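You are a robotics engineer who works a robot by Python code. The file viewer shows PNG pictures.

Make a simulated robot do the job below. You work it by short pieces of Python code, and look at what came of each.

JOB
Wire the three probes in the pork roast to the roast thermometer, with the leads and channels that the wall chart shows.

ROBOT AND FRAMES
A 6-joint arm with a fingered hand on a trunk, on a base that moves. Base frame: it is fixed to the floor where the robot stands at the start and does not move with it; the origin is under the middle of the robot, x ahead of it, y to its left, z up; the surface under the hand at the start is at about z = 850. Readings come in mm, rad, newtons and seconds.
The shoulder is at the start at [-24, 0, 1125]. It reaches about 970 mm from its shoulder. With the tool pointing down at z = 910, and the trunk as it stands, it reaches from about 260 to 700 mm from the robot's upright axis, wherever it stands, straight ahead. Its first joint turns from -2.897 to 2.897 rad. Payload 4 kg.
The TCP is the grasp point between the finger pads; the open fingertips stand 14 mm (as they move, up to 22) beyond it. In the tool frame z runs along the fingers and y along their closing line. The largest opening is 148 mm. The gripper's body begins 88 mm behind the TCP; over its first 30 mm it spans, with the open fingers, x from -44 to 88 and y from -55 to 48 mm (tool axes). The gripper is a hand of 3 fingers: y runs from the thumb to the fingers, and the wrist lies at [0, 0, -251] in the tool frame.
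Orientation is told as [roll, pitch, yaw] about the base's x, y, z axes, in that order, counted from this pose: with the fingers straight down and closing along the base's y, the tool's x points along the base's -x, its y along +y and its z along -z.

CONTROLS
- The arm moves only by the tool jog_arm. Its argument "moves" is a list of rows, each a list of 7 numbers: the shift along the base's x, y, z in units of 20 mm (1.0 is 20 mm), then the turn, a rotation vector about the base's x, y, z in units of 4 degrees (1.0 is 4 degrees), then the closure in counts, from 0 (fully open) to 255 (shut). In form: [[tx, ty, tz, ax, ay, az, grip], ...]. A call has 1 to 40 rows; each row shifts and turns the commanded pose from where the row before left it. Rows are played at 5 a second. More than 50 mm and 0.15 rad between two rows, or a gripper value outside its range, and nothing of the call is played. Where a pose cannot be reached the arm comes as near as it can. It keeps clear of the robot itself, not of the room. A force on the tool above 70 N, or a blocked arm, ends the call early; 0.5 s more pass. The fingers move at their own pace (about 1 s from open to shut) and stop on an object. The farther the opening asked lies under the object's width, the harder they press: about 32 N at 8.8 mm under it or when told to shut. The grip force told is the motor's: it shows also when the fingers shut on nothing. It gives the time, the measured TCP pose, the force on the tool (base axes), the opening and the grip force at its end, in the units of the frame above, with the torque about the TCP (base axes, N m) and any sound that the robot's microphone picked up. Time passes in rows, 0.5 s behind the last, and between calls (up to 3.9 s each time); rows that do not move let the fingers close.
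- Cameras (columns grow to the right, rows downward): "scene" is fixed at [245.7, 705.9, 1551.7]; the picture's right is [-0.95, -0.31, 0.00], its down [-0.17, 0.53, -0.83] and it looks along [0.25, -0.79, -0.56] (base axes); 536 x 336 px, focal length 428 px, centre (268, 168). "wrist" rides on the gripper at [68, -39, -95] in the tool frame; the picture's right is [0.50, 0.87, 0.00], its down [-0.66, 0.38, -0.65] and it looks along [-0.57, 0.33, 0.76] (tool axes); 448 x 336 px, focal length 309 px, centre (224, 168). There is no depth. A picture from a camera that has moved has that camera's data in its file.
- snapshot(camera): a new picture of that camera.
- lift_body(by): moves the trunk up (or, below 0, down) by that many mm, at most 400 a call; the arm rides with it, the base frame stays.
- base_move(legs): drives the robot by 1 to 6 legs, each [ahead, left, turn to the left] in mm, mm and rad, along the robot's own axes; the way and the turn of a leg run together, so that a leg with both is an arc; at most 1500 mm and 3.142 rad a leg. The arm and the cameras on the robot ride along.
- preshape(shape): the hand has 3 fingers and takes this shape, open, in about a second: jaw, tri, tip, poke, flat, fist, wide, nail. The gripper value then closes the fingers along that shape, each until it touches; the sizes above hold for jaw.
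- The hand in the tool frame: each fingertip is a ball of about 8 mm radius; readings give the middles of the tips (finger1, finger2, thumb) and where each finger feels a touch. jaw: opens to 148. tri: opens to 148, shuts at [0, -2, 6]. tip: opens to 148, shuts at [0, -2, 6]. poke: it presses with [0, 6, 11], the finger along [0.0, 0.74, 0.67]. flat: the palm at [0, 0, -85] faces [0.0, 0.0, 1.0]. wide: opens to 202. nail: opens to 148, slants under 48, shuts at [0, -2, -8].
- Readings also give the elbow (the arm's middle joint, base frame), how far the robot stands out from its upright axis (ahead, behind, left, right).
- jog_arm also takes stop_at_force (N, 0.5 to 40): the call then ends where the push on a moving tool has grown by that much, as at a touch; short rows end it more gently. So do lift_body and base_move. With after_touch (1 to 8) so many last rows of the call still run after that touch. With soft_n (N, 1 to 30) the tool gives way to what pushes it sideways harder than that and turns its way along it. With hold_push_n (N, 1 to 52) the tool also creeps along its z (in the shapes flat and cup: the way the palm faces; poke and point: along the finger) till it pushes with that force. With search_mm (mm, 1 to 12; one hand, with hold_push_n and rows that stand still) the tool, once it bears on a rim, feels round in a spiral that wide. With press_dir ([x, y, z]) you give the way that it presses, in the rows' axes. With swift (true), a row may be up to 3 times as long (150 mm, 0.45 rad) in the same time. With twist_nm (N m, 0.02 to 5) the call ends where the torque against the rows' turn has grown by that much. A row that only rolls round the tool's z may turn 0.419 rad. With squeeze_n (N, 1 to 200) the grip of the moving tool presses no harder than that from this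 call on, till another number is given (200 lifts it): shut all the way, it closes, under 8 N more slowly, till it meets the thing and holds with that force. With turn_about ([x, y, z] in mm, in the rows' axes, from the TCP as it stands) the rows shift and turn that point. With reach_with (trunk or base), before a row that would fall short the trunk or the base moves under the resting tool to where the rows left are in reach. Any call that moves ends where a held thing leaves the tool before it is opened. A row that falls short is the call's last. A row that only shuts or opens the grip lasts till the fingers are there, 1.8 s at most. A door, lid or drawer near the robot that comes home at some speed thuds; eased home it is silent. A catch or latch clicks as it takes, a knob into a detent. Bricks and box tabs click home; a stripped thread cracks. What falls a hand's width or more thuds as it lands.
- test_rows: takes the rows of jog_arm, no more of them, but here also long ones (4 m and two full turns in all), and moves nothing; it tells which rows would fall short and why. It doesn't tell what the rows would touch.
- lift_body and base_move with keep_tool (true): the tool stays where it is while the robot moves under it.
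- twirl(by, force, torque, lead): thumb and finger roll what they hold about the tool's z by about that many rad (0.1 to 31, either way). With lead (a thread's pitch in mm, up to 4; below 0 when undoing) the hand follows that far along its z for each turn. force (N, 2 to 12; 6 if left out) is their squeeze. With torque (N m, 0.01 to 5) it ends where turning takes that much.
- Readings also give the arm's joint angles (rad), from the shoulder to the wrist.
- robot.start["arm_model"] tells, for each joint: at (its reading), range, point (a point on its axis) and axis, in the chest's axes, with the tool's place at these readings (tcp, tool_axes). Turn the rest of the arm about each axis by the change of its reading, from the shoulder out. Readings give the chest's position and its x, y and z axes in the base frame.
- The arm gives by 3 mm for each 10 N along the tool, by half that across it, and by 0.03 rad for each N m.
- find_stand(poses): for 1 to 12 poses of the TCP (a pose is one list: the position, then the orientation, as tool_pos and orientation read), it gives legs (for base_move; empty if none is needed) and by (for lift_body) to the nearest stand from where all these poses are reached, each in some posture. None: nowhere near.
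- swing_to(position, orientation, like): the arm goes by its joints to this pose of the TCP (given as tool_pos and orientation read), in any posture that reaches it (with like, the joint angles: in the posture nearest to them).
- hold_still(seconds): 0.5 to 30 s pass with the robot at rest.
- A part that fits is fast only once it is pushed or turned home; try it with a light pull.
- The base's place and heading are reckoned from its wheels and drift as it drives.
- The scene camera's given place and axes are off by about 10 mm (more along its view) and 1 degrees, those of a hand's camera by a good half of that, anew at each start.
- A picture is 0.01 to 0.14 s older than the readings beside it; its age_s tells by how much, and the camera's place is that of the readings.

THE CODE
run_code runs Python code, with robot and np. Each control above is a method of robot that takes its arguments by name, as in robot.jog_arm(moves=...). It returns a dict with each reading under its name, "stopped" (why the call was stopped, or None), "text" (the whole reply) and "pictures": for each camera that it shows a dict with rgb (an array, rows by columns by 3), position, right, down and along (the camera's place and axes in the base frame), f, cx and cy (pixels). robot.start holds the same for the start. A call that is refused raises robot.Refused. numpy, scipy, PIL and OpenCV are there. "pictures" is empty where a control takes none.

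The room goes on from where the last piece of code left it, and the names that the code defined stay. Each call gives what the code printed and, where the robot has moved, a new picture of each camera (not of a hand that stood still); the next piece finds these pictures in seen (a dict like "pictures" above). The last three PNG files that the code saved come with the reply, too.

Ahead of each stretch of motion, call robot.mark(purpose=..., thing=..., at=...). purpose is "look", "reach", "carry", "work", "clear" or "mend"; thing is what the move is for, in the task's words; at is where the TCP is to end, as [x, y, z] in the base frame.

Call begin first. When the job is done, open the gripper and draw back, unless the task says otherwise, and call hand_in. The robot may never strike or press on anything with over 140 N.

Request:
begin()

```text
The code runs in /workdir/runs/start0.
t: 0.0
tool_pos: [304.3, 265.9, 1171.0]
orientation: [-0.001, -0.001, -0.001]
wrist_force: [0.0, -0.3, -0.1]
torque: [-0.03, 0.0, 0.05]
gripper_width: 148.1
grip_force: 0.1
shape: jaw
fingertips: [[70.8, 40.4, 6.2], [-70.8, 40.8, 5.8], [0.0, -82.2, 5.5]]
joint angles: [-0.747, 0.019, 0.0, 1.77, -0.094, 1.257, -0.798]
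elbow: [58.7, 29.9, 1492.1]
trunk travel left (down, up): [-275.0, 42.0]
robot x, y, heading: [0.7, -4.6, 0.004]
stands out: [387.0, 278.0, 352.0, 260.0]
chest position: [-53.9, 0.4, 1129.9]
chest axes: [[0.9912, 0.0, -0.1322], [0.0, 1.0, 0.0], [0.1322, 0.0, 0.9912]]
at 0 s; pictures: scene, wrist
```

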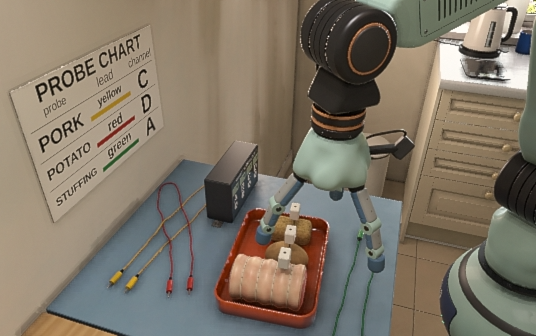

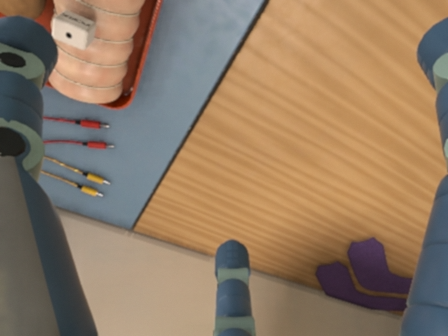

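```python
from PIL import Image
import json
print({k:(v if k not in('pictures',) else None) for k,v in robot.start.items() if k!='text'})
for c,p in robot.start['pictures'].items():
    print(c,{k:v for k,v in p.items() if k!='rgb'})
def save(p,name,box=None,s=3):
    im=Image.fromarray(p['rgb'] if isinstance(p,dict) else p)
    if box: im=im.crop(box)
    im=im.resize((int(im.width*s),int(im.height*s)),Image.LANCZOS)
    im.save(name)
S0=robot.start['pictures']['scene'];W0=robot.start['pictures']['wrist']
save(S0,'a.png',None,3)
save(S0,'b.png',(170,130,400,336),6)
save(W0,'c.png',None,3)
```

```text
{'stopped': None, 't': 0.0, 'tool_pos': [304.3, 265.9, 1171.0], 'orientation': [-0.001, -0.001, -0.001], 'wrist_force': [0.0, -0.3, -0.1], 'torque': [-0.03, 0.0, 0.05], 'gripper_width': 148.1, 'grip_force': 0.1, 'shape': 'jaw', 'fingertips': [[70.8, 40.4, 6.2], [-70.8, 40.8, 5.8], [0.0, -82.2, 5.5]], 'joint angles': [-0.747, 0.019, 0.0, 1.77, -0.094, 1.257, -0.798], 'elbow': [58.7, 29.9, 1492.1], 'trunk travel left (down, up)': [-275.0, 42.0], 'robot x, y, heading': [0.7, -4.6, 0.004], 'stands out': [387.0, 278.0, 352.0, 260.0], 'chest position': [-53.9, 0.4, 1129.9], 'chest axes': [[0.9912, 0.0, -0.1322], [0.0, 1.0, 0.0], [0.1322, 0.0, 0.9912]], 'pictures': None, 'arm_model': {'at': [-0.74683, 0.0185, 0.0, 1.76976, -0.09512, 1.25646, -0.79831], 'range': [[-2.86234, 2.86234], [-1.46608, 2.05949], [0.0, 0.0], [0.03491, 2.56563], [-2.86234, 2.86234], [-2.00713, 2.00713], [-3.00197, 3.00197]], 'point': [[30.0, 0.0, -167.5], [30.0, 0.0, 0.0], [31.5, 1.4, 112.3], [63.0, 30.5, 373.6], [148.2, 109.5, 386.9], [316.6, 265.4, 336.2], [325.9, 265.4, 266.8]], 'axis': [[0.0, 0.0, -1.0], [-0.6794, 0.7338, 0.0], [0.0, 0.0, 0.0], [-0.6794, 0.7338, 0.0], [0.7165, 0.6634, -0.2158], [-0.6913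, 0.7166, -0.0927], [0.1329, 0.0, -0.9911]], 'slides': [False, False, False, False, False, False, False], 'tcp': [350.0, 265.4, 87.7], 'tool_axes': [[-0.9911, 0.0005, -0.1329], [0.0005, 1.0, 0.0001], [0.1329, 0.0, -0.9911]]}}
scene {'position': array([ 245.7,  705.9, 1551.7]), 'right': array([-0.9518, -0.3066,  0.    ]), 'down': array([-0.1717,  0.533 , -0.8285]), 'along': array([ 0.254 , -0.7886, -0.5599]), 'f': 428.0, 'cx': 268.0, 'cy': 168.0, 'age_s': 0.024}
wrist {'position': array([ 235.6,  226.6, 1263.8]), 'right': array([-0.4999,  0.8661, -0.0009]), 'down': array([0.6552, 0.3788, 0.6536]), 'along': array([ 0.5665,  0.3261, -0.7568]), 'f': 308.6, 'cx': 224.0, 'cy': 168.0, 'age_s': 0.049}
at 0 s; pictures: a.png, b.png, c.png
```

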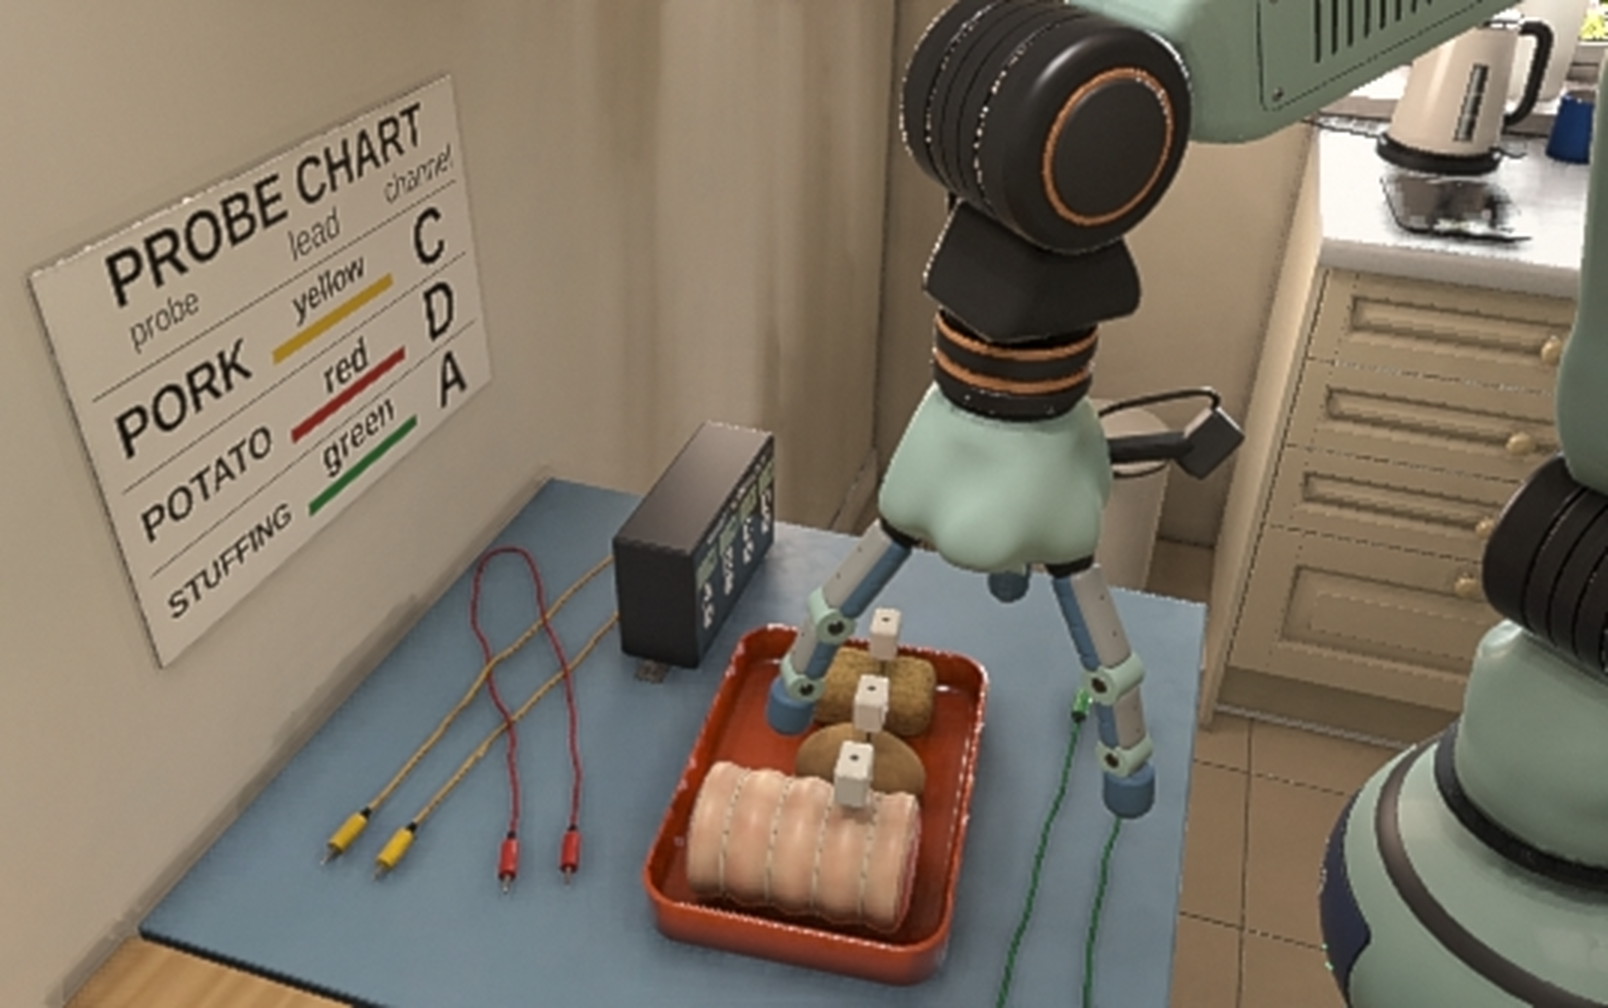

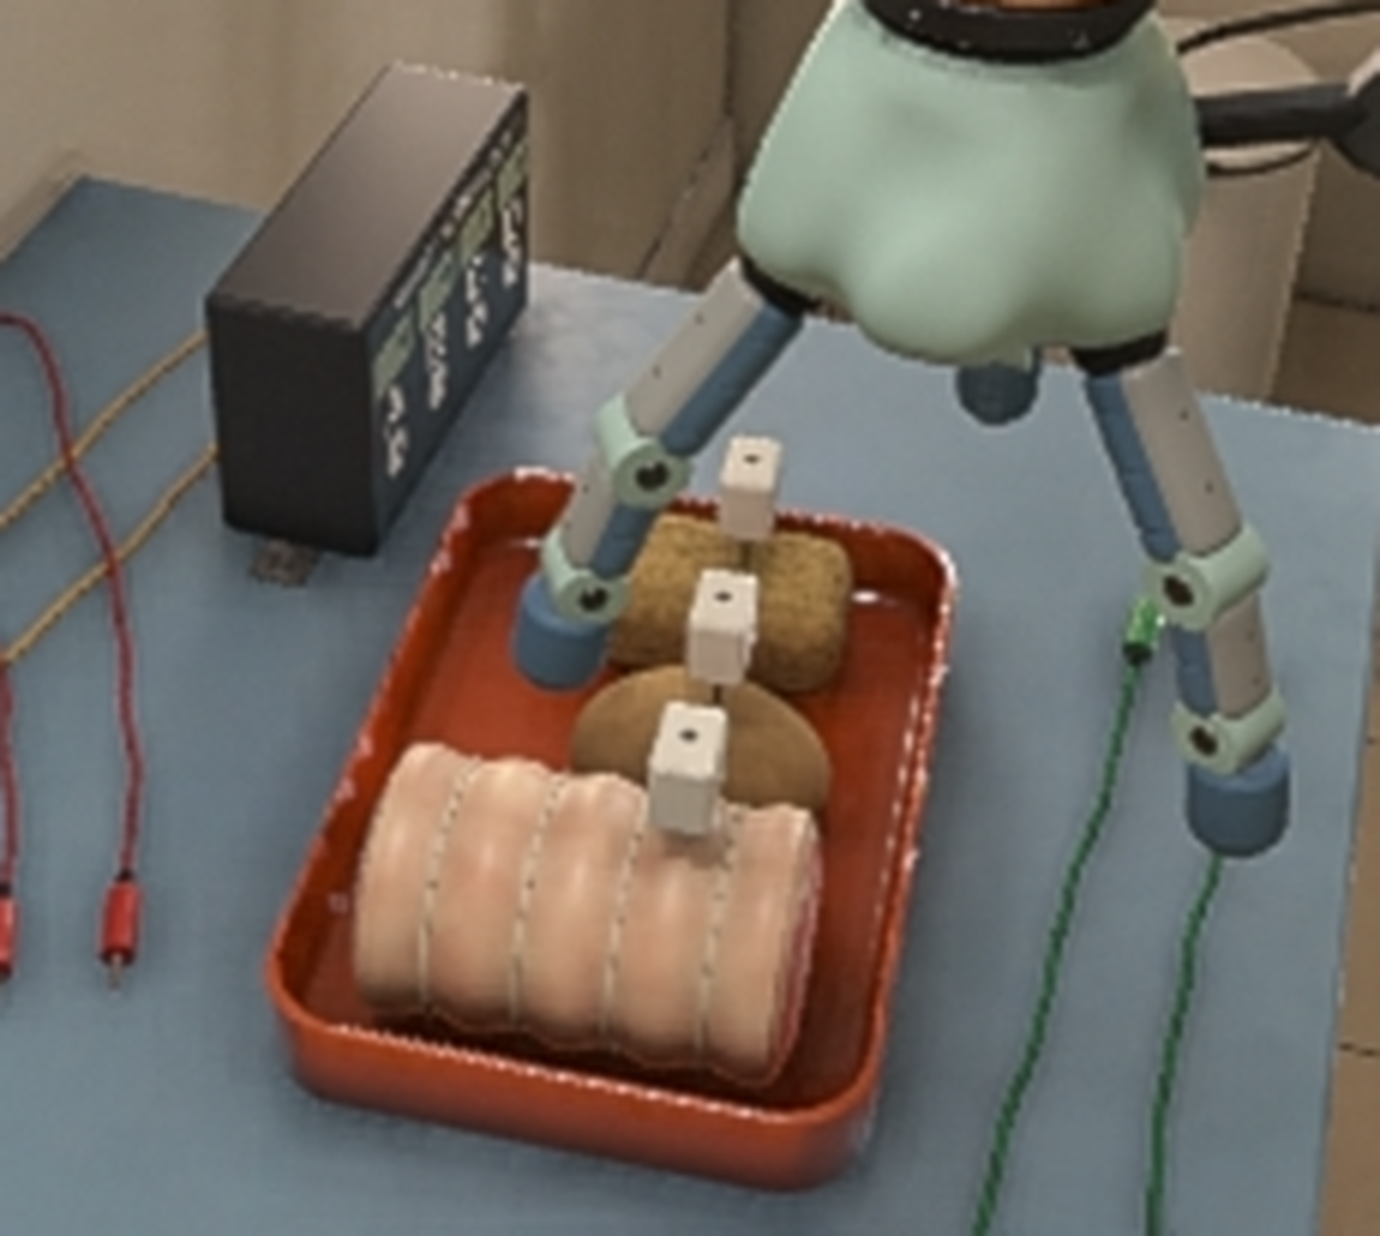

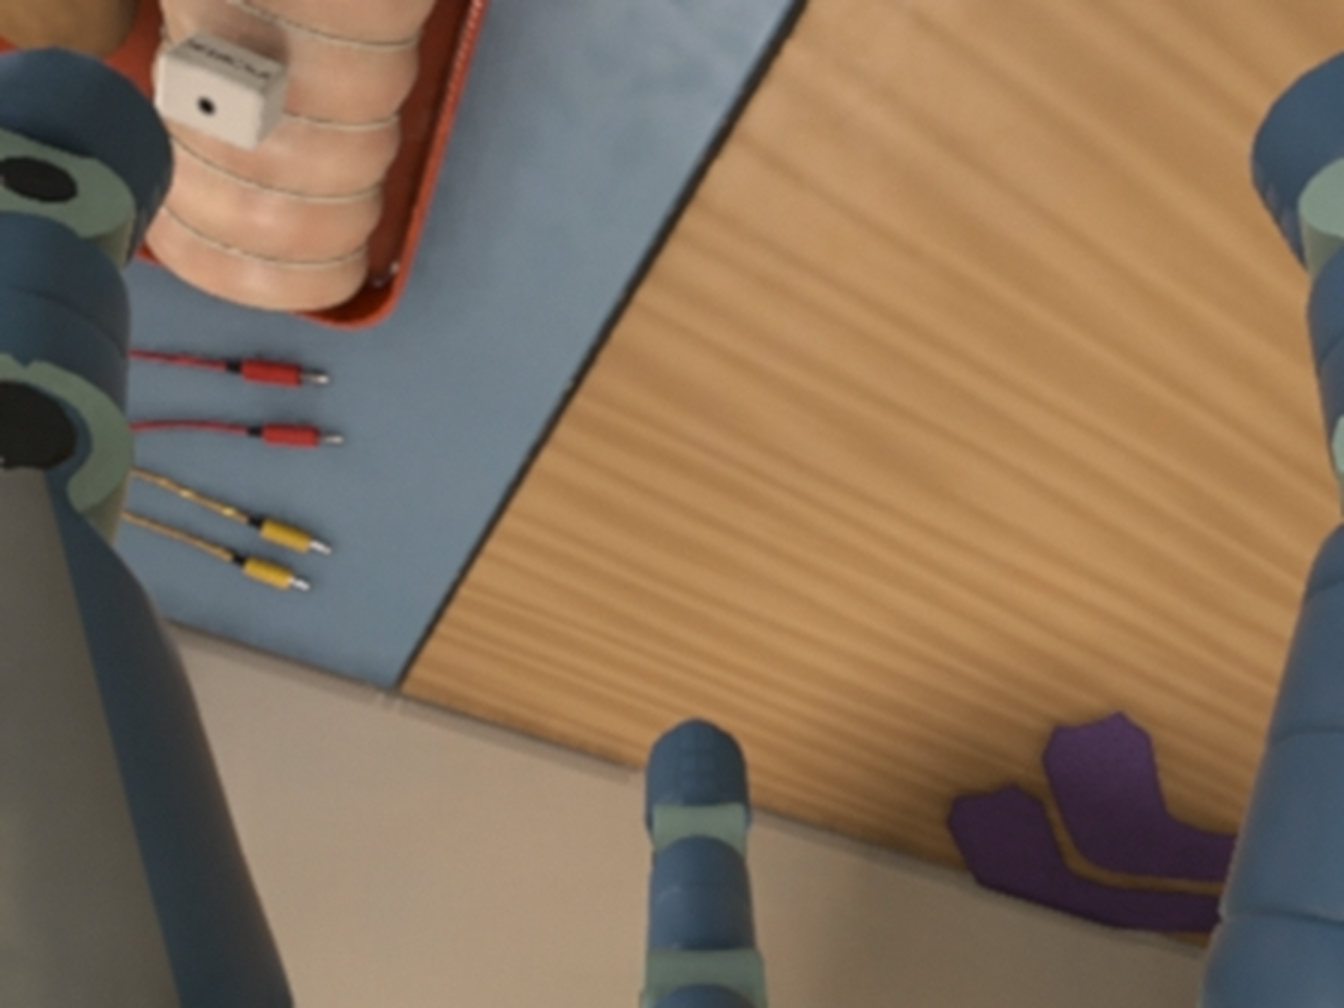

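```python
def ray(p,u,v):
    d=np.array(p['along'])+np.array(p['right'])*(u-p['cx'])/p['f']+np.array(p['down'])*(v-p['cy'])/p['f']
    return np.array(p['position'],float),d/np.linalg.norm(d)
def onz(p,u,v,z):
    o,d=ray(p,u,v); return o+d*(z-o[2])/d[2]
def proj(p,X):
    r=np.array(X,float)-p['position']; z=r@p['along']
    return np.array([p['cx']+p['f']*(r@p['right'])/z,p['cy']+p['f']*(r@p['down'])/z])
def tri(obs):
    A=np.zeros((3,3));b=np.zeros(3)
    for p,u,v in obs:
        o,d=ray(p,u,v);M=np.eye(3)-np.outer(d,d);A+=M;b+=M@o
    X=np.linalg.solve(A,b)
    return X,[np.round(proj(p,X)-[u,v],1) for p,u,v in obs]
np.set_printoptions(precision=1,suppress=True)
for n,a,b in [('y1',(348,835),(268,573)),('y2',(395,850),(286,535)),('r1',(509,858),(290,435)),('r2',(571,848),(271,374)),('pork',(854,758),(206,105)),('matcorner',(140,935),(400,688))]:
    print(n,tri([(S0,a[0]/3,a[1]/3),(W0,b[0]/3,b[1]/3)]),onz(S0,a[0]/3,a[1]/3,857),onz(W0,b[0]/3,b[1]/3,857))
for n,a in [('g1',(1082,705)),('g2',(1120,820)),('g1c',(1003,1005)),('g2c',(1087,1005)),('thermo bl',(623,655)),('thermo bf',(697,667)),('thermo far',(773,535)),('mat',(1205,604)),('mat',(553,478)),('mat',(1170,1005)),('redloop',(505,548)),('tray',(670,945)),('tray',(930,982))]:
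    print(n,onz(S0,a[0]/3,a[1]/3,853))
for n,a in [('pork',(854,758)),('pot',(871,688)),('stuf',(886,620))]:
    for z in (940,960,980): print(n,onz(S0,a[0]/3,a[1]/3,z))
print(robot.start['text'])
```

```text
y1 (array([745.7, 210. , 837.3]), [array([1. , 2.4]), array([-2.2,  2. ])]) [737.7 218.8 857. ] [714.7 213.  857. ]
y2 (array([706.1, 211.3, 837.1]), [array([1.1, 2.4]), array([-2.3,  2.1])]) [698.9 220.4 857. ] [676.9 214.2 857. ]
r1 (array([625.6, 192.8, 837.5]), [array([1.3, 2.2]), array([-2.4,  2.2])]) [620.5 202.5 857. ] [601.4 196.5 857. ]
r2 (array([586.9, 173.3, 840.4]), [array([1.3, 2.1]), array([-2.4,  2.3])]) [584.  181.5 857. ] [567.  177.6 857. ]
pork (array([390.8, 147.8, 968.5]), [array([0.9, 1. ]), array([-1.9,  2. ])]) [421.3  38.7 857. ] [445.6 119.6 857. ]
matcorner (array([826.4, 325.6, 833.9]), [array([1.6, 3.6]), array([-2.6,  2.7])]) [816.5 331.9 857. ] [783.2 322.  857. ]
g1 [267.  -75.8 853. ]
g2 [225.1  35.5 853. ]
g1c [276.9 209.  853. ]
g2c [227.7 193.1 853. ]
thermo bl [636.8 -19.8 853. ]
thermo bf [573.  -24.6 853. ]
thermo far [ 574.4 -219.8  853. ]
mat [ 182.3 -237.2  853. ]
mat [ 816.3 -245.4  853. ]
mat [179.  177.4 853. ]
redloop [ 803.6 -124.2  853. ]
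tray [489.3 231.4 853. ]
tray [323.5 206.8 853. ]
pork [400.3 118.4 940. ]
pork [395.3 137.7 960. ]
pork [390.2 156.9 980. ]
pot [407.7  49.5 940. ]
pot [402.4  71.  960. ]
pot [397.1  92.4 980. ]
stuf [417.  -26.5 940. ]
stuf [411.4  -2.6 960. ]
stuf [405.8  21.4 980. ]
t: 0.0
tool_pos: [304.3, 265.9, 1171.0]
orientation: [-0.001, -0.001, -0.001]
wrist_force: [0.0, -0.3, -0.1]
torque: [-0.03, 0.0, 0.05]
gripper_width: 148.1
grip_force: 0.1
shape: jaw
fingertips: [[70.8, 40.4, 6.2], [-70.8, 40.8, 5.8], [0.0, -82.2, 5.5]]
joint angles: [-0.747, 0.019, 0.0, 1.77, -0.094, 1.257, -0.798]
elbow: [58.7, 29.9, 1492.1]
trunk travel left (down, up): [-275.0, 42.0]
robot x, y, heading: [0.7, -4.6, 0.004]
stands out: [387.0, 278.0, 352.0, 260.0]
chest position: [-53.9, 0.4, 1129.9]
chest axes: [[0.9912, 0.0, -0.1322], [0.0, 1.0, 0.0], [0.1322, 0.0, 0.9912]]
at 0 s; pictures: none, as the robot has not moved
```

```python
from scipy.spatial.transform import Rotation as Rot
from PIL import ImageDraw
import cv2
R0=np.diag([-1.,1,-1])
def Rof(o): return Rot.from_euler('xyz',o).as_matrix()@R0
def rpy(R): return Rot.from_matrix(R@R0).as_euler('xyz')
def unit(v): v=np.array(v,float); return v/np.linalg.norm(v)
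def view(p,name,box=None,s=3,pts=(),circ=(),lines=(),grid=0):
    im=Image.fromarray(p['rgb'])
    if box is None: box=(0,0,im.width,im.height)
    im=im.crop(box); im=im.resize((int(im.width*s),int(im.height*s)),Image.BICUBIC)
    d=ImageDraw.Draw(im)
    T=lambda q:((q[0]-box[0])*s,(q[1]-box[1])*s)
    if grid:
        for u in range(int(np.ceil(box[0]/grid))*grid,box[2],grid):
            x=T((u,0))[0]; d.line([x,0,x,8],fill='white'); d.text((x+2,8),str(u),fill='white')
        for v in range(int(np.ceil(box[1]/grid))*grid,box[3],grid):
            y=T((0,v))[1]; d.line([0,y,8,y],fill='white'); d.text((10,y-5),str(v),fill='white')
    for q in pts:
        x,y=T(q); d.line([x-6,y,x+6,y],fill='cyan'); d.line([x,y-6,x,y+6],fill='cyan')
    for q,r in circ:
        x,y=T(q); d.ellipse([x-r*s,y-r*s,x+r*s,y+r*s],outline='magenta')
    for l in lines:
        d.line([T(q) for q in l],fill='lime')
    if name: im.save(name)
    return im
st=robot.start
R=Rof(st['orientation']);P=np.array(st['tool_pos'])
tips=[P+R@np.array(t) for t in st['fingertips']]
def circs(p,Xs,r): return [(proj(p,X),r*p['f']/((X-p['position'])@p['along'])) for X in Xs]
view(S0,'a.png',(230,150,410,300),7,circ=circs(S0,tips,8))
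view(W0,'b.png',None,3,circ=circs(W0,tips,8))
view(S0,'c.png',(195,130,275,235),12,grid=10)
def onx(p,u,v,x):
    o,d=ray(p,u,v); return o+d*(x-o[0])/d[0]
for n,a in [('top near',(170+365/6,130+332/6)),('top far',(170+525/6,130+90/6)),('A',(170+395/6,130+460/6)),('B',(170+435/6,130+392/6)),('C',(170+472/6,130+332/6)),('D',(170+507/6,130+272/6))]:
    print(n,onx(S0,*a,573))
def graspR(a,n,alpha,phi=30):
    a=unit(a);n=np.array(n,float);n=unit(n-a*(n@a));al=np.radians(alpha);ph=np.radians(phi)
    z=np.cos(al)*a-np.sin(al)*n;t=np.sin(al)*a+np.cos(al)*n;s=np.cross(z,t)
    return np.column_stack([np.cos(ph)*t-np.sin(ph)*s,np.sin(ph)*t+np.cos(ph)*s,z])
for nm,pos,a in [('r2',(584,175,865),(0.3,0.95,0)),('r1',(620,195,865),(0.3,0.95,0)),('y2',(700,212,865),(0,1,0)),('y1',(738,212,865),(0,1,0)),('g1',(267,-70,865),(0,-1,0)),('g2',(225,-70,865),(0,-1,0)),('A',(550,-50,895),(1,0,0)),('D',(550,-195,895),(1,0,0))]:
    for phi in (30,-90):
        Rg=graspR(a,(0,0,1),42,phi)
        r=robot.find_stand(poses=[list(pos)+list(rpy(Rg))])
        print(nm,phi,r['text'])
```

```text
top near [573.  -29.1 962.6]
top far [ 573.  -218.9  963.1]
A [573.  -51.5 881.6]
B [573.  -98.1 882.5]
C [ 573. -144.  882.]
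D [ 573.  -190.5  883.2]
r2 30 legs: []
by: 0.0
r2 -90 legs: []
by: 0.0
r1 30 legs: []
by: 0.0
r1 -90 legs: []
by: 0.0
y2 30 legs: [[450.0, -450.0, 0.0], [0.0, 0.0, 0.262]]
by: 0.0
y2 -90 legs: [[450.0, -450.0, 0.0], [0.0, 0.0, 0.262]]
by: 0.0
y1 30 legs: [[450.0, -450.0, 0.0], [0.0, 0.0, 0.262]]
by: 0.0
y1 -90 legs: [[450.0, -450.0, 0.0], [0.0, 0.0, 0.262]]
by: 0.0
g1 30 legs: []
by: 0.0
g1 -90 legs: []
by: 0.0
g2 30 legs: []
by: 0.0
g2 -90 legs: []
by: 0.0
A 30 legs: []
by: 0.0
A -90 legs: []
by: -100.0
D 30 legs: []
by: 0.0
D -90 legs: []
by: 0.0
at 0 s; pictures: scene, wrist, a.png, b.png, c.png
```

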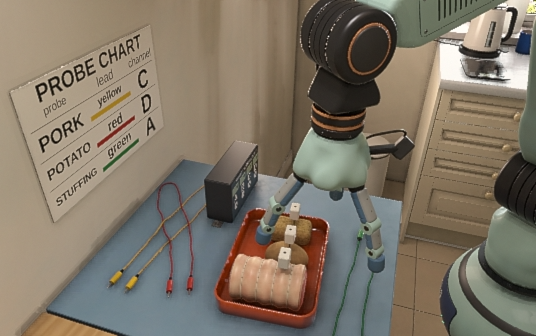

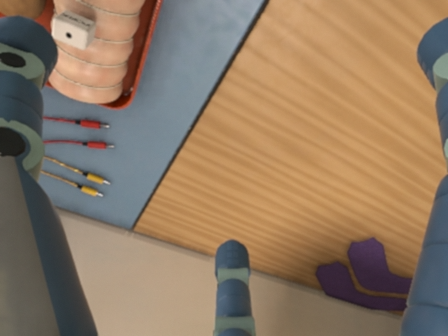

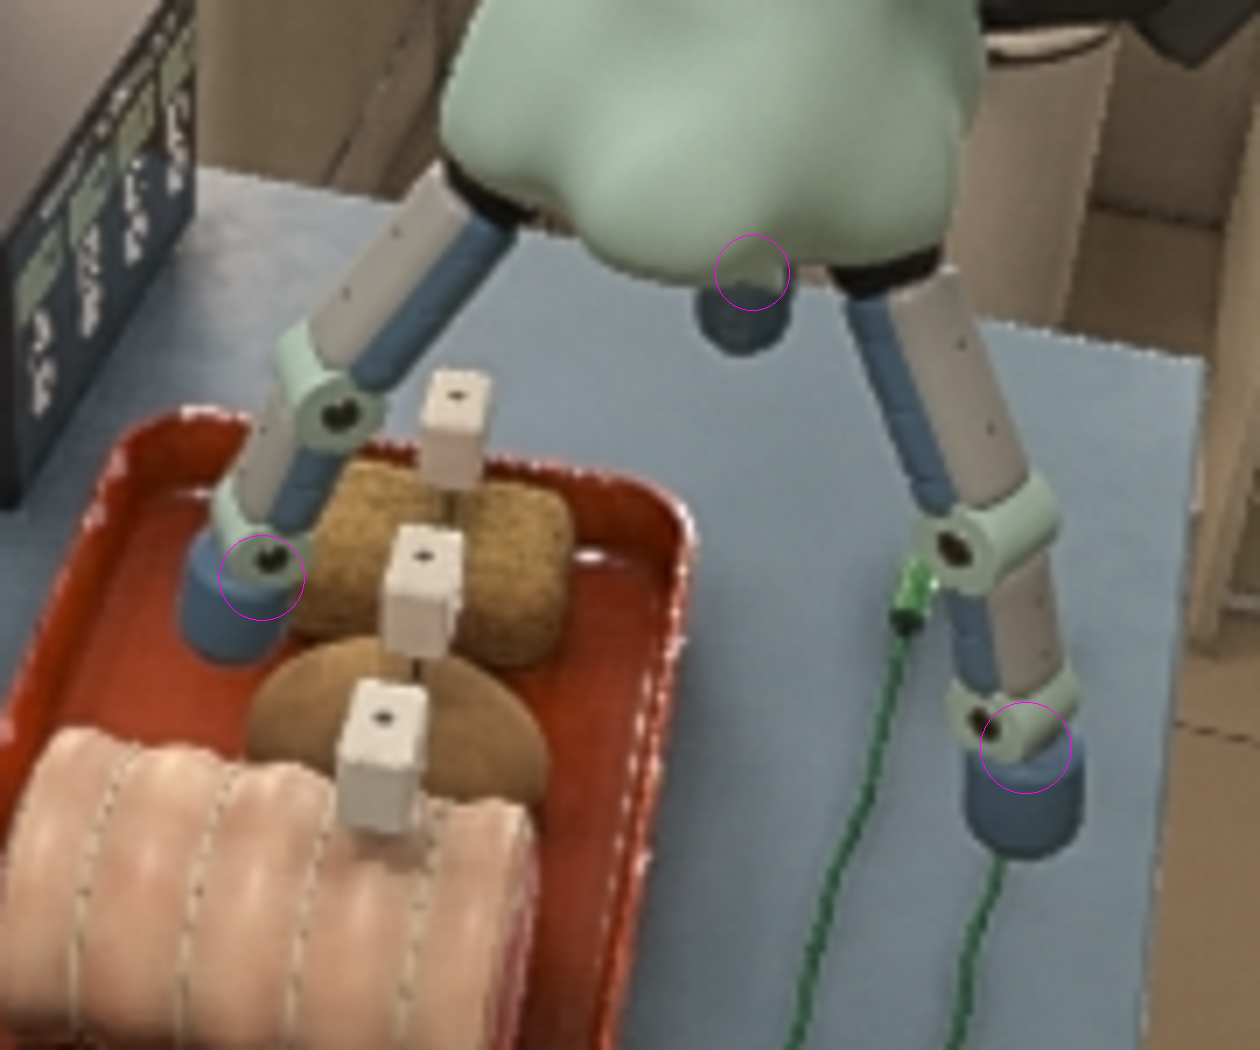

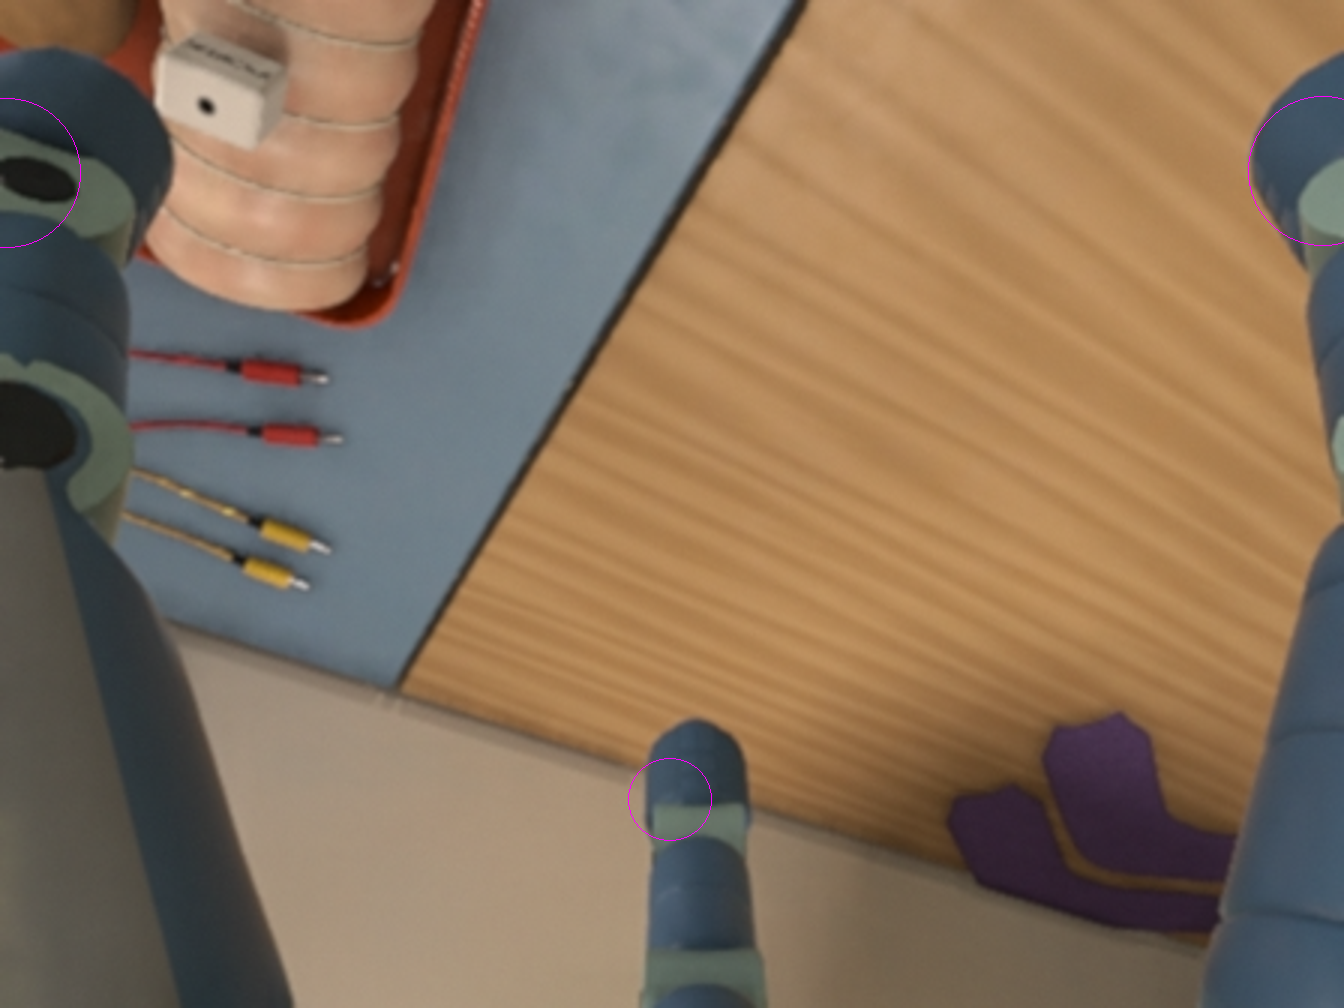

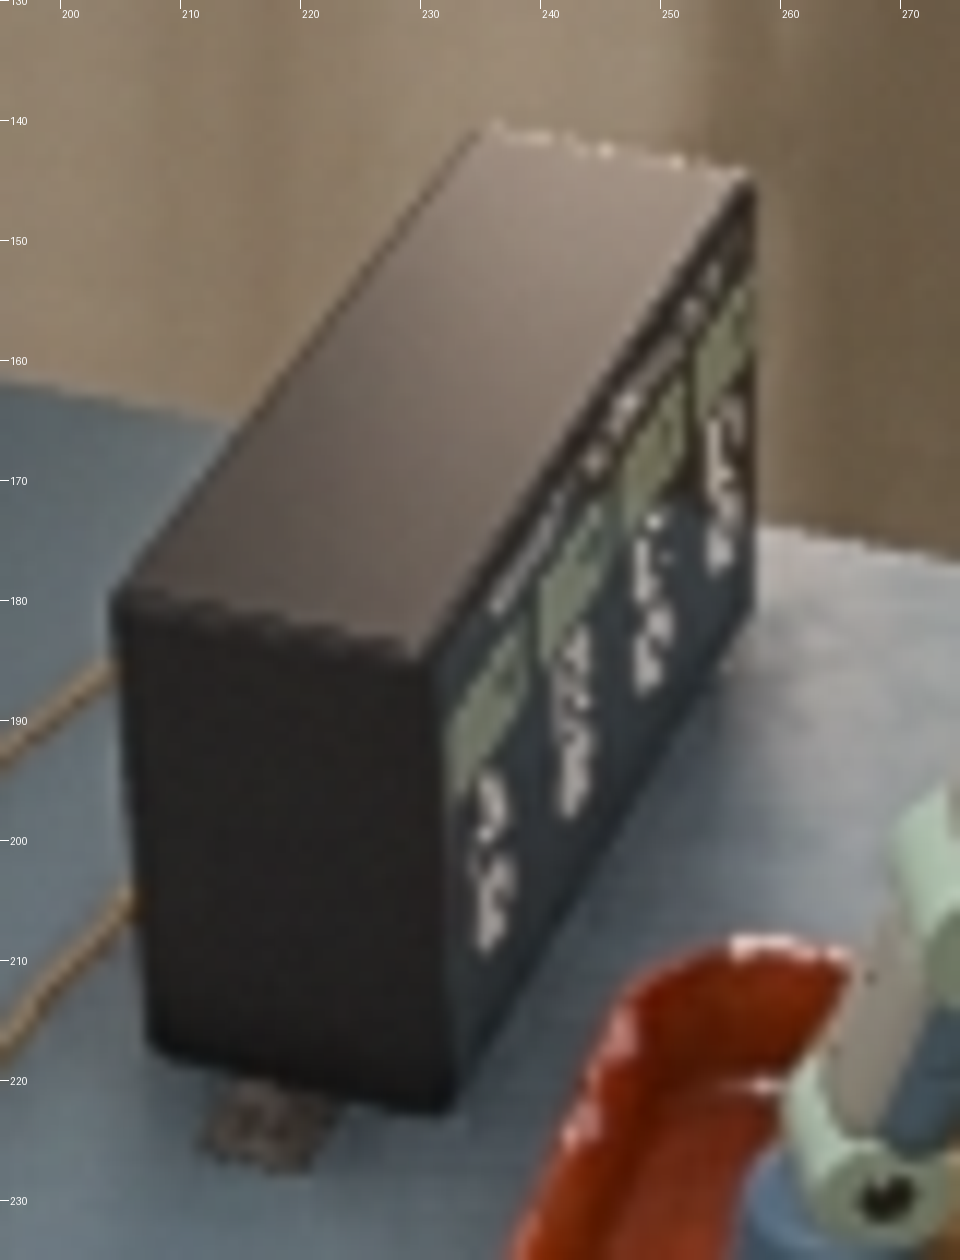

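```python
from scipy.optimize import least_squares
AM=robot.start['arm_model']
q_at=np.array(AM['at']);q_rng=np.array(AM['range']);j_pt=np.array(AM['point']);j_ax=np.array(AM['axis'])
TA=np.array(AM['tool_axes']).T
def fk(q,chest):
    Rm=np.eye(3);t=np.zeros(3);pts=[]
    for i in range(7):
        pts.append(Rm@j_pt[i]+t)
        if i==2: continue
        Ri=Rot.from_rotvec(unit(j_ax[i])*(q[i]-q_at[i])).as_matrix()
        t=t+Rm@(j_pt[i]-Ri@j_pt[i]);Rm=Rm@Ri
    cp,cR=chest
    return cp+cR@(Rm@np.array(AM['tcp'])+t),cR@Rm@TA,[cp+cR@p for p in pts]
def chest_of(r): return np.array(r['chest position']),np.array(r['chest axes']).T
CH=chest_of(st)
print(fk(st['joint angles'],CH)[:2])
idx=[0,1,3,4,5,6]
def ik(P,R,q0,chest):
    def f(x):
        q=np.zeros(7);q[idx]=x;p,r,_=fk(q,chest)
        return np.r_[p-P,300*Rot.from_matrix(r@R.T).as_rotvec()]
    s=least_squares(f,np.clip(np.array(q0)[idx],q_rng[idx,0]+1e-4,q_rng[idx,1]-1e-4),bounds=(q_rng[idx,0],q_rng[idx,1]))
    q=np.zeros(7);q[idx]=s.x
    return q,np.linalg.norm(s.fun)
def interp(P0,R0_,P1,R1,n):
    rv=Rot.from_matrix(R1@R0_.T).as_rotvec()
    return [(P0+(P1-P0)*k/n,Rot.from_rotvec(rv*k/n).as_matrix()@R0_) for k in range(1,n+1)]
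def track(path,q,chest):
    out=[]
    for P_,R_ in path:
        q,e=ik(P_,R_,q,chest);out.append((q,e))
    return out
def rows_of(P0,R0_,path,grip):
    rows=[];g=grip if np.ndim(grip) else [grip]*len(path)
    for (P_,R_),gg in zip(path,g):
        rows.append(list((P_-P0)/20)+list(np.degrees(Rot.from_matrix(R_@R0_.T).as_rotvec())/4)+[float(gg)])
        P0,R0_=P_,R_
    return [[float(x) for x in r] for r in rows]
# plug directions from the wrist picture
for n,a,b in [('r2',(228,367),(328,379)),('r1',(248,431),(343,439)),('y2',(250,520),(330,550)),('y1',(232,559),(310,586))]:
    A=onz(W0,a[0]/3,a[1]/3,857);B=onz(W0,b[0]/3,b[1]/3,857);print(n,A,B,np.linalg.norm(B-A),np.degrees(np.arctan2(*(B-A)[[1,0]])))
np.set_printoptions(precision=2,suppress=True)
for nm,pos,a in [('r2',(575,170,865),(0.3,0.95,0)),('r1',(612,190,865),(0.3,0.95,0)),('y2',(690,208,865),(0,1,0)),('y1',(728,208,865),(0,1,0)),('g1',(267,-70,865),(0,-1,0)),('g2',(225,-70,865),(0,-1,0)),('A',(550,-50,882),(1,0,0)),('D',(550,-195,882),(1,0,0))]:
    for phi in (30,-90):
        Rg=graspR(a,(0,0,1),42,phi)
        path=interp(P,R,np.array(pos,float),Rg,8)
        o=track(path,st['joint angles'],CH)
        print(nm,phi,o[-1][0],round(o[-1][1],1))
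        if nm[0]=='y' and phi==30: print(robot.test_rows(moves=rows_of(P,R,path[-1:],0))['text'])
```

```text
(array([ 304.2,  265.9, 1170.3]), array([[-1.,  0., -0.],
       [ 0.,  1., -0.],
       [ 0., -0., -1.]]))
r2 [573.8 157.3 857. ] [555.3 204.  857. ] 50.28147767326626 111.66237691549595
r1 [610.1 176.  857. ] [589.6 222.4 857. ] 50.715662989136156 113.89609706699525
y2 [675.5 192.7 857. ] [676.  240.6 857. ] 47.96266660243678 89.42812062388565
y1 [713.5 190.9 857. ] [713.1 238.8 857. ] 47.95766667592667 90.48951353758734
r2 30 [ 0.01  0.83  0.    1.62  1.34  0.82 -1.34] 0.0
r2 -90 [ 0.01  0.83  0.    1.62 -1.8  -0.82 -2.39] 0.0
r1 30 [-0.02  0.9   0.    1.46  1.27  0.83 -1.2 ] 0.0
r1 -90 [-0.02  0.9   0.    1.46 -1.87 -0.83 -2.25] 0.0
y2 30 [-0.03  1.37  0.    0.41  0.87  1.32 -0.76] 0.0
every row is in reach
fingertips at the last pose, as now bent (base frame): [[690.0, 267.0, 921.0], [761.0, 185.0, 830.0], [619.0, 185.0, 830.0]]
y2 -90 [-0.03  1.37  0.    0.4   0.87  1.32  1.33] 0.0
y1 30 [-0.03  1.46  0.    0.21  0.86  1.34 -0.68] 26.3
would fall short: row 1 (row 1: the arm is stretched; short by 51.0 mm and 0.122 rad; no clear posture reaches the last pose from here; it does with the base 100.0 mm ahead and 0.0 to the left; it does with the tool turned by [0.262, -0.297, -0.332] rad about the base axes; with reach_with the robot looks for a place from which the rows are in reach)
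fingertips at the last pose, as now bent (base frame): [[728.0, 267.0, 921.0], [799.0, 185.0, 830.0], [657.0, 185.0, 830.0]]
y1 -90 [-0.03  1.46  0.    0.21  0.86  1.34  1.41] 26.4
g1 30 [-0.37  0.61  0.    2.42 -1.23  0.88 -2.06] 0.0
g1 -90 [-0.37  0.61  0.    2.42 -1.23  0.88  0.03] 0.0
g2 30 [-0.42  0.61  0.    2.53 -1.27  0.85 -1.92] 0.0
g2 -90 [-0.42  0.61  0.    2.53 -1.27  0.85  0.17] 0.0
A 30 [ 0.16  0.6   0.    2.18  2.86  0.61 -1.95] 10.4
A -90 [-0.    0.58  0.    2.16 -2.86  0.55 -0.23] 47.6
D 30 [ 0.46  0.66  0.    2.04  2.44  0.6  -1.75] 0.0
D -90 [ 0.23  0.6   0.    2.02 -2.86  0.35 -0.4 ] 95.5
at 0 s; pictures: scene, wrist
```

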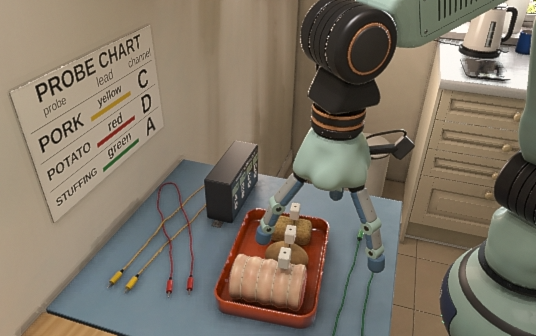

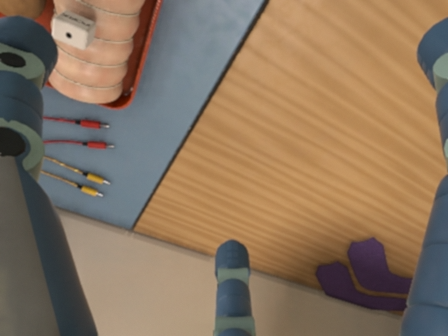

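```python
LOG=[robot.start]
cur=robot.start
def pose(r=None):
    r=r or cur
    return np.array(r['tool_pos'],float),Rof(r['orientation'])
G=0
def g_of(op): return float(np.clip(255*(1-op/148.),0,255))
def brief(r):
    print('\n'.join(l for l in r['text'].split('\n') if not l.startswith(('chest axes','stands out','robot x','elbow','shape'))))
def ease(n):
    t=np.arange(1,n+1)/n
    return 0.5*t+0.5*(3*t**2-2*t**3)
def seg(P0,Ra,P1,Rb,step=30,astep=0.09,nmin=2):
    rv=Rot.from_matrix(Rb@Ra.T).as_rotvec()
    n=int(max(nmin,np.ceil(1.25*np.linalg.norm(P1-P0)/step),np.ceil(1.25*np.linalg.norm(rv)/astep)))
    return [(P0+(P1-P0)*s,Rot.from_rotvec(rv*s).as_matrix()@Ra) for s in ease(n)]
def play(path,grip=None,**kw):
    global cur,G
    P0,Ra=pose()
    if grip is None: grip=G
    g=list(grip) if np.ndim(grip) else [grip]*len(path)
    r=robot.jog_arm(moves=rows_of(P0,Ra,path,g),**kw)
    cur=r;G=g[-1];LOG.append(r);brief(r);print('log',len(LOG)-1)
    return r
def go(P1,R1=None,grip=None,step=30,astep=0.09,nmin=2,ramp=False,**kw):
    P0,Ra=pose()
    path=seg(P0,Ra,np.array(P1,float),Ra if R1 is None else R1,step,astep,nmin)
    if ramp and grip is not None: grip=list(np.linspace(G,grip,len(path)+1)[1:])
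    return play(path,grip,**kw)
az=np.radians(110);a=np.array([np.cos(az),np.sin(az),0])
Rg=graspR(a,(0,0,1),42,30)
H=np.array([585,160,945.])
full=interp(P,R,H,Rg,10)
for q,e in track(full,st['joint angles'],CH): print(q,round(e,1))
print(robot.test_rows(moves=rows_of(P,R,full,193))['text'])
robot.mark(purpose='reach',thing='red lead, first plug',at=[578,172,865])
r=go(full[5][0],full[5][1],g_of(32),ramp=True)
```

```text
[-0.63  0.07  0.    1.76  0.01  1.21 -0.89] 0.0
[-0.51  0.13  0.    1.74  0.11  1.17 -0.97] 0.0
[-0.41  0.21  0.    1.71  0.22  1.16 -1.05] 0.0
[-0.32  0.3   0.    1.66  0.31  1.17 -1.12] 0.0
[-0.24  0.39  0.    1.59  0.4   1.19 -1.18] 0.0
[-0.18  0.5   0.    1.51  0.49  1.22 -1.21] 0.0
[-0.12  0.61  0.    1.41  0.57  1.27 -1.23] 0.0
[-0.06  0.73  0.    1.29  0.64  1.33 -1.23] 0.0
[-0.02  0.85  0.    1.14  0.71  1.39 -1.2 ] 0.0
[ 0.02  0.99  0.    0.97  0.77  1.47 -1.15] 0.0
every row is in reach
fingertips at the last pose, as now bent (base frame): [[565.0, 215.0, 1001.0], [660.0, 162.0, 910.0], [526.0, 114.0, 910.0]]
t: 2.5
tool_pos: [474.1, 202.4, 1033.9]
orientation: [0.337, 0.393, -0.333]
wrist_force: [0.5, -0.5, -0.5]
torque: [-0.03, 0.0, 0.01]
gripper_width: 35.7
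grip_force: 9.8
fingertips: [[22.1, 12.4, 5.6], [-22.0, 12.4, 6.7], [-0.4, -26.7, 5.4]]
joint angles: [-0.175, 0.503, 0.0, 1.497, 0.49, 1.229, -1.213]
joints allow a turn about the tool's z of: [4.189, -1.745]
trunk travel left (down, up): [-275.0, 42.0]
chest position: [-53.9, 0.5, 1129.9]
log 1
at 2 s; pictures: scene, wrist
```

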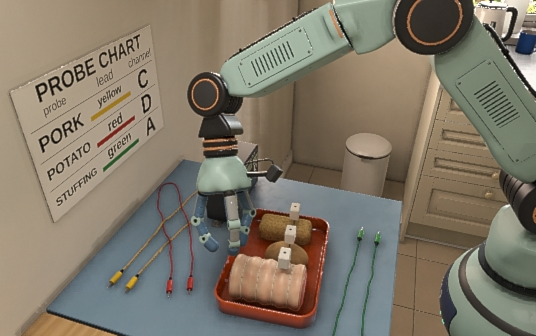

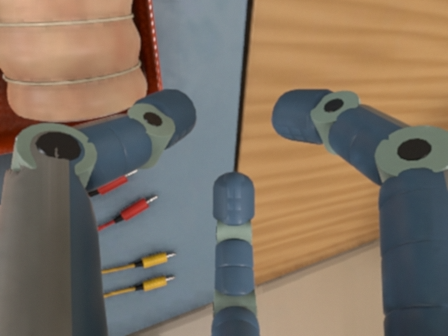

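```python
def snap():
    out={}
    for c in ('scene','wrist'):
        r=robot.snapshot(camera=c); out[c]=r['pictures'][c]
    return out,r
pics,rr=snap()
print(rr['text']); print(rr.keys())
S1,W1=pics['scene'],pics['wrist']
print({k:v for k,v in W1.items() if k!='rgb'}); print({k:v for k,v in seen['wrist'].items() if k!='rgb'}); print({k:v for k,v in cur['pictures']['wrist'].items() if k!='rgb'})
P1,R1=pose()
print(R1.T@(W1['position']-P1), R1.T@np.column_stack([W1['right'],W1['down'],W1['along']]))
P0_,R0_=pose(st)
print(R0_.T@(W0['position']-P0_), R0_.T@np.column_stack([W0['right'],W0['down'],W0['along']]))
view(S1,'a.png',(160,60,320,300),5,grid=10)
view(W1,'b.png',None,3,grid=20)
view(S1,'c.png',(180,180,270,270),12,grid=10)
```

```text
taken
dict_keys(['stopped', 'text', 'taken', 'pictures'])
{'position': array([ 419.8,  148.9, 1131.2]), 'right': array([-0.06,  0.89,  0.45]), 'down': array([ 0.89, -0.16,  0.43]), 'along': array([ 0.46,  0.43, -0.78]), 'f': 308.6, 'cx': 224.0, 'cy': 168.0, 'age_s': 0.041}
{'position': array([ 419.8,  148.9, 1131.2]), 'right': array([-0.06,  0.89,  0.45]), 'down': array([ 0.89, -0.16,  0.43]), 'along': array([ 0.46,  0.43, -0.78]), 'f': 308.6, 'cx': 224.0, 'cy': 168.0, 'age_s': 0.041}
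Traceback (most recent call last):
  File "code6", line 10, in <module>
    print({k:v for k,v in W1.items() if k!='rgb'}); print({k:v for k,v in seen['wrist'].items() if k!='rgb'}); print({k:v for k,v in cur['pictures']['wrist'].items() if k!='rgb'})
                                                                                                                                     ~~~~~~~~~~~~~~~^^^^^^^^^
KeyError: 'wrist'
at 2 s; pictures: none, as the robot has not moved
```

```python
P1,R1=pose()
np.set_printoptions(precision=3,suppress=True)
print(R1.T@(W1['position']-P1), R1.T@np.column_stack([W1['right'],W1['down'],W1['along']]))
P0_,R0_=pose(st)
print(R0_.T@(W0['position']-P0_), R0_.T@np.column_stack([W0['right'],W0['down'],W0['along']]))
view(S1,'a.png',(160,60,320,300),5,grid=10)
view(W1,'b.png',None,3,grid=20)
view(S1,'c.png',(180,180,270,270),12,grid=10)
```

```text
[ 68.512 -39.032 -95.187] [[ 0.498 -0.657 -0.565]
 [ 0.867  0.379  0.324]
 [ 0.001 -0.652  0.759]]
[ 68.568 -39.462 -92.829] [[ 0.501 -0.655 -0.565]
 [ 0.866  0.379  0.327]
 [-0.    -0.653  0.757]]
at 2 s; pictures: a.png, b.png, c.png
```

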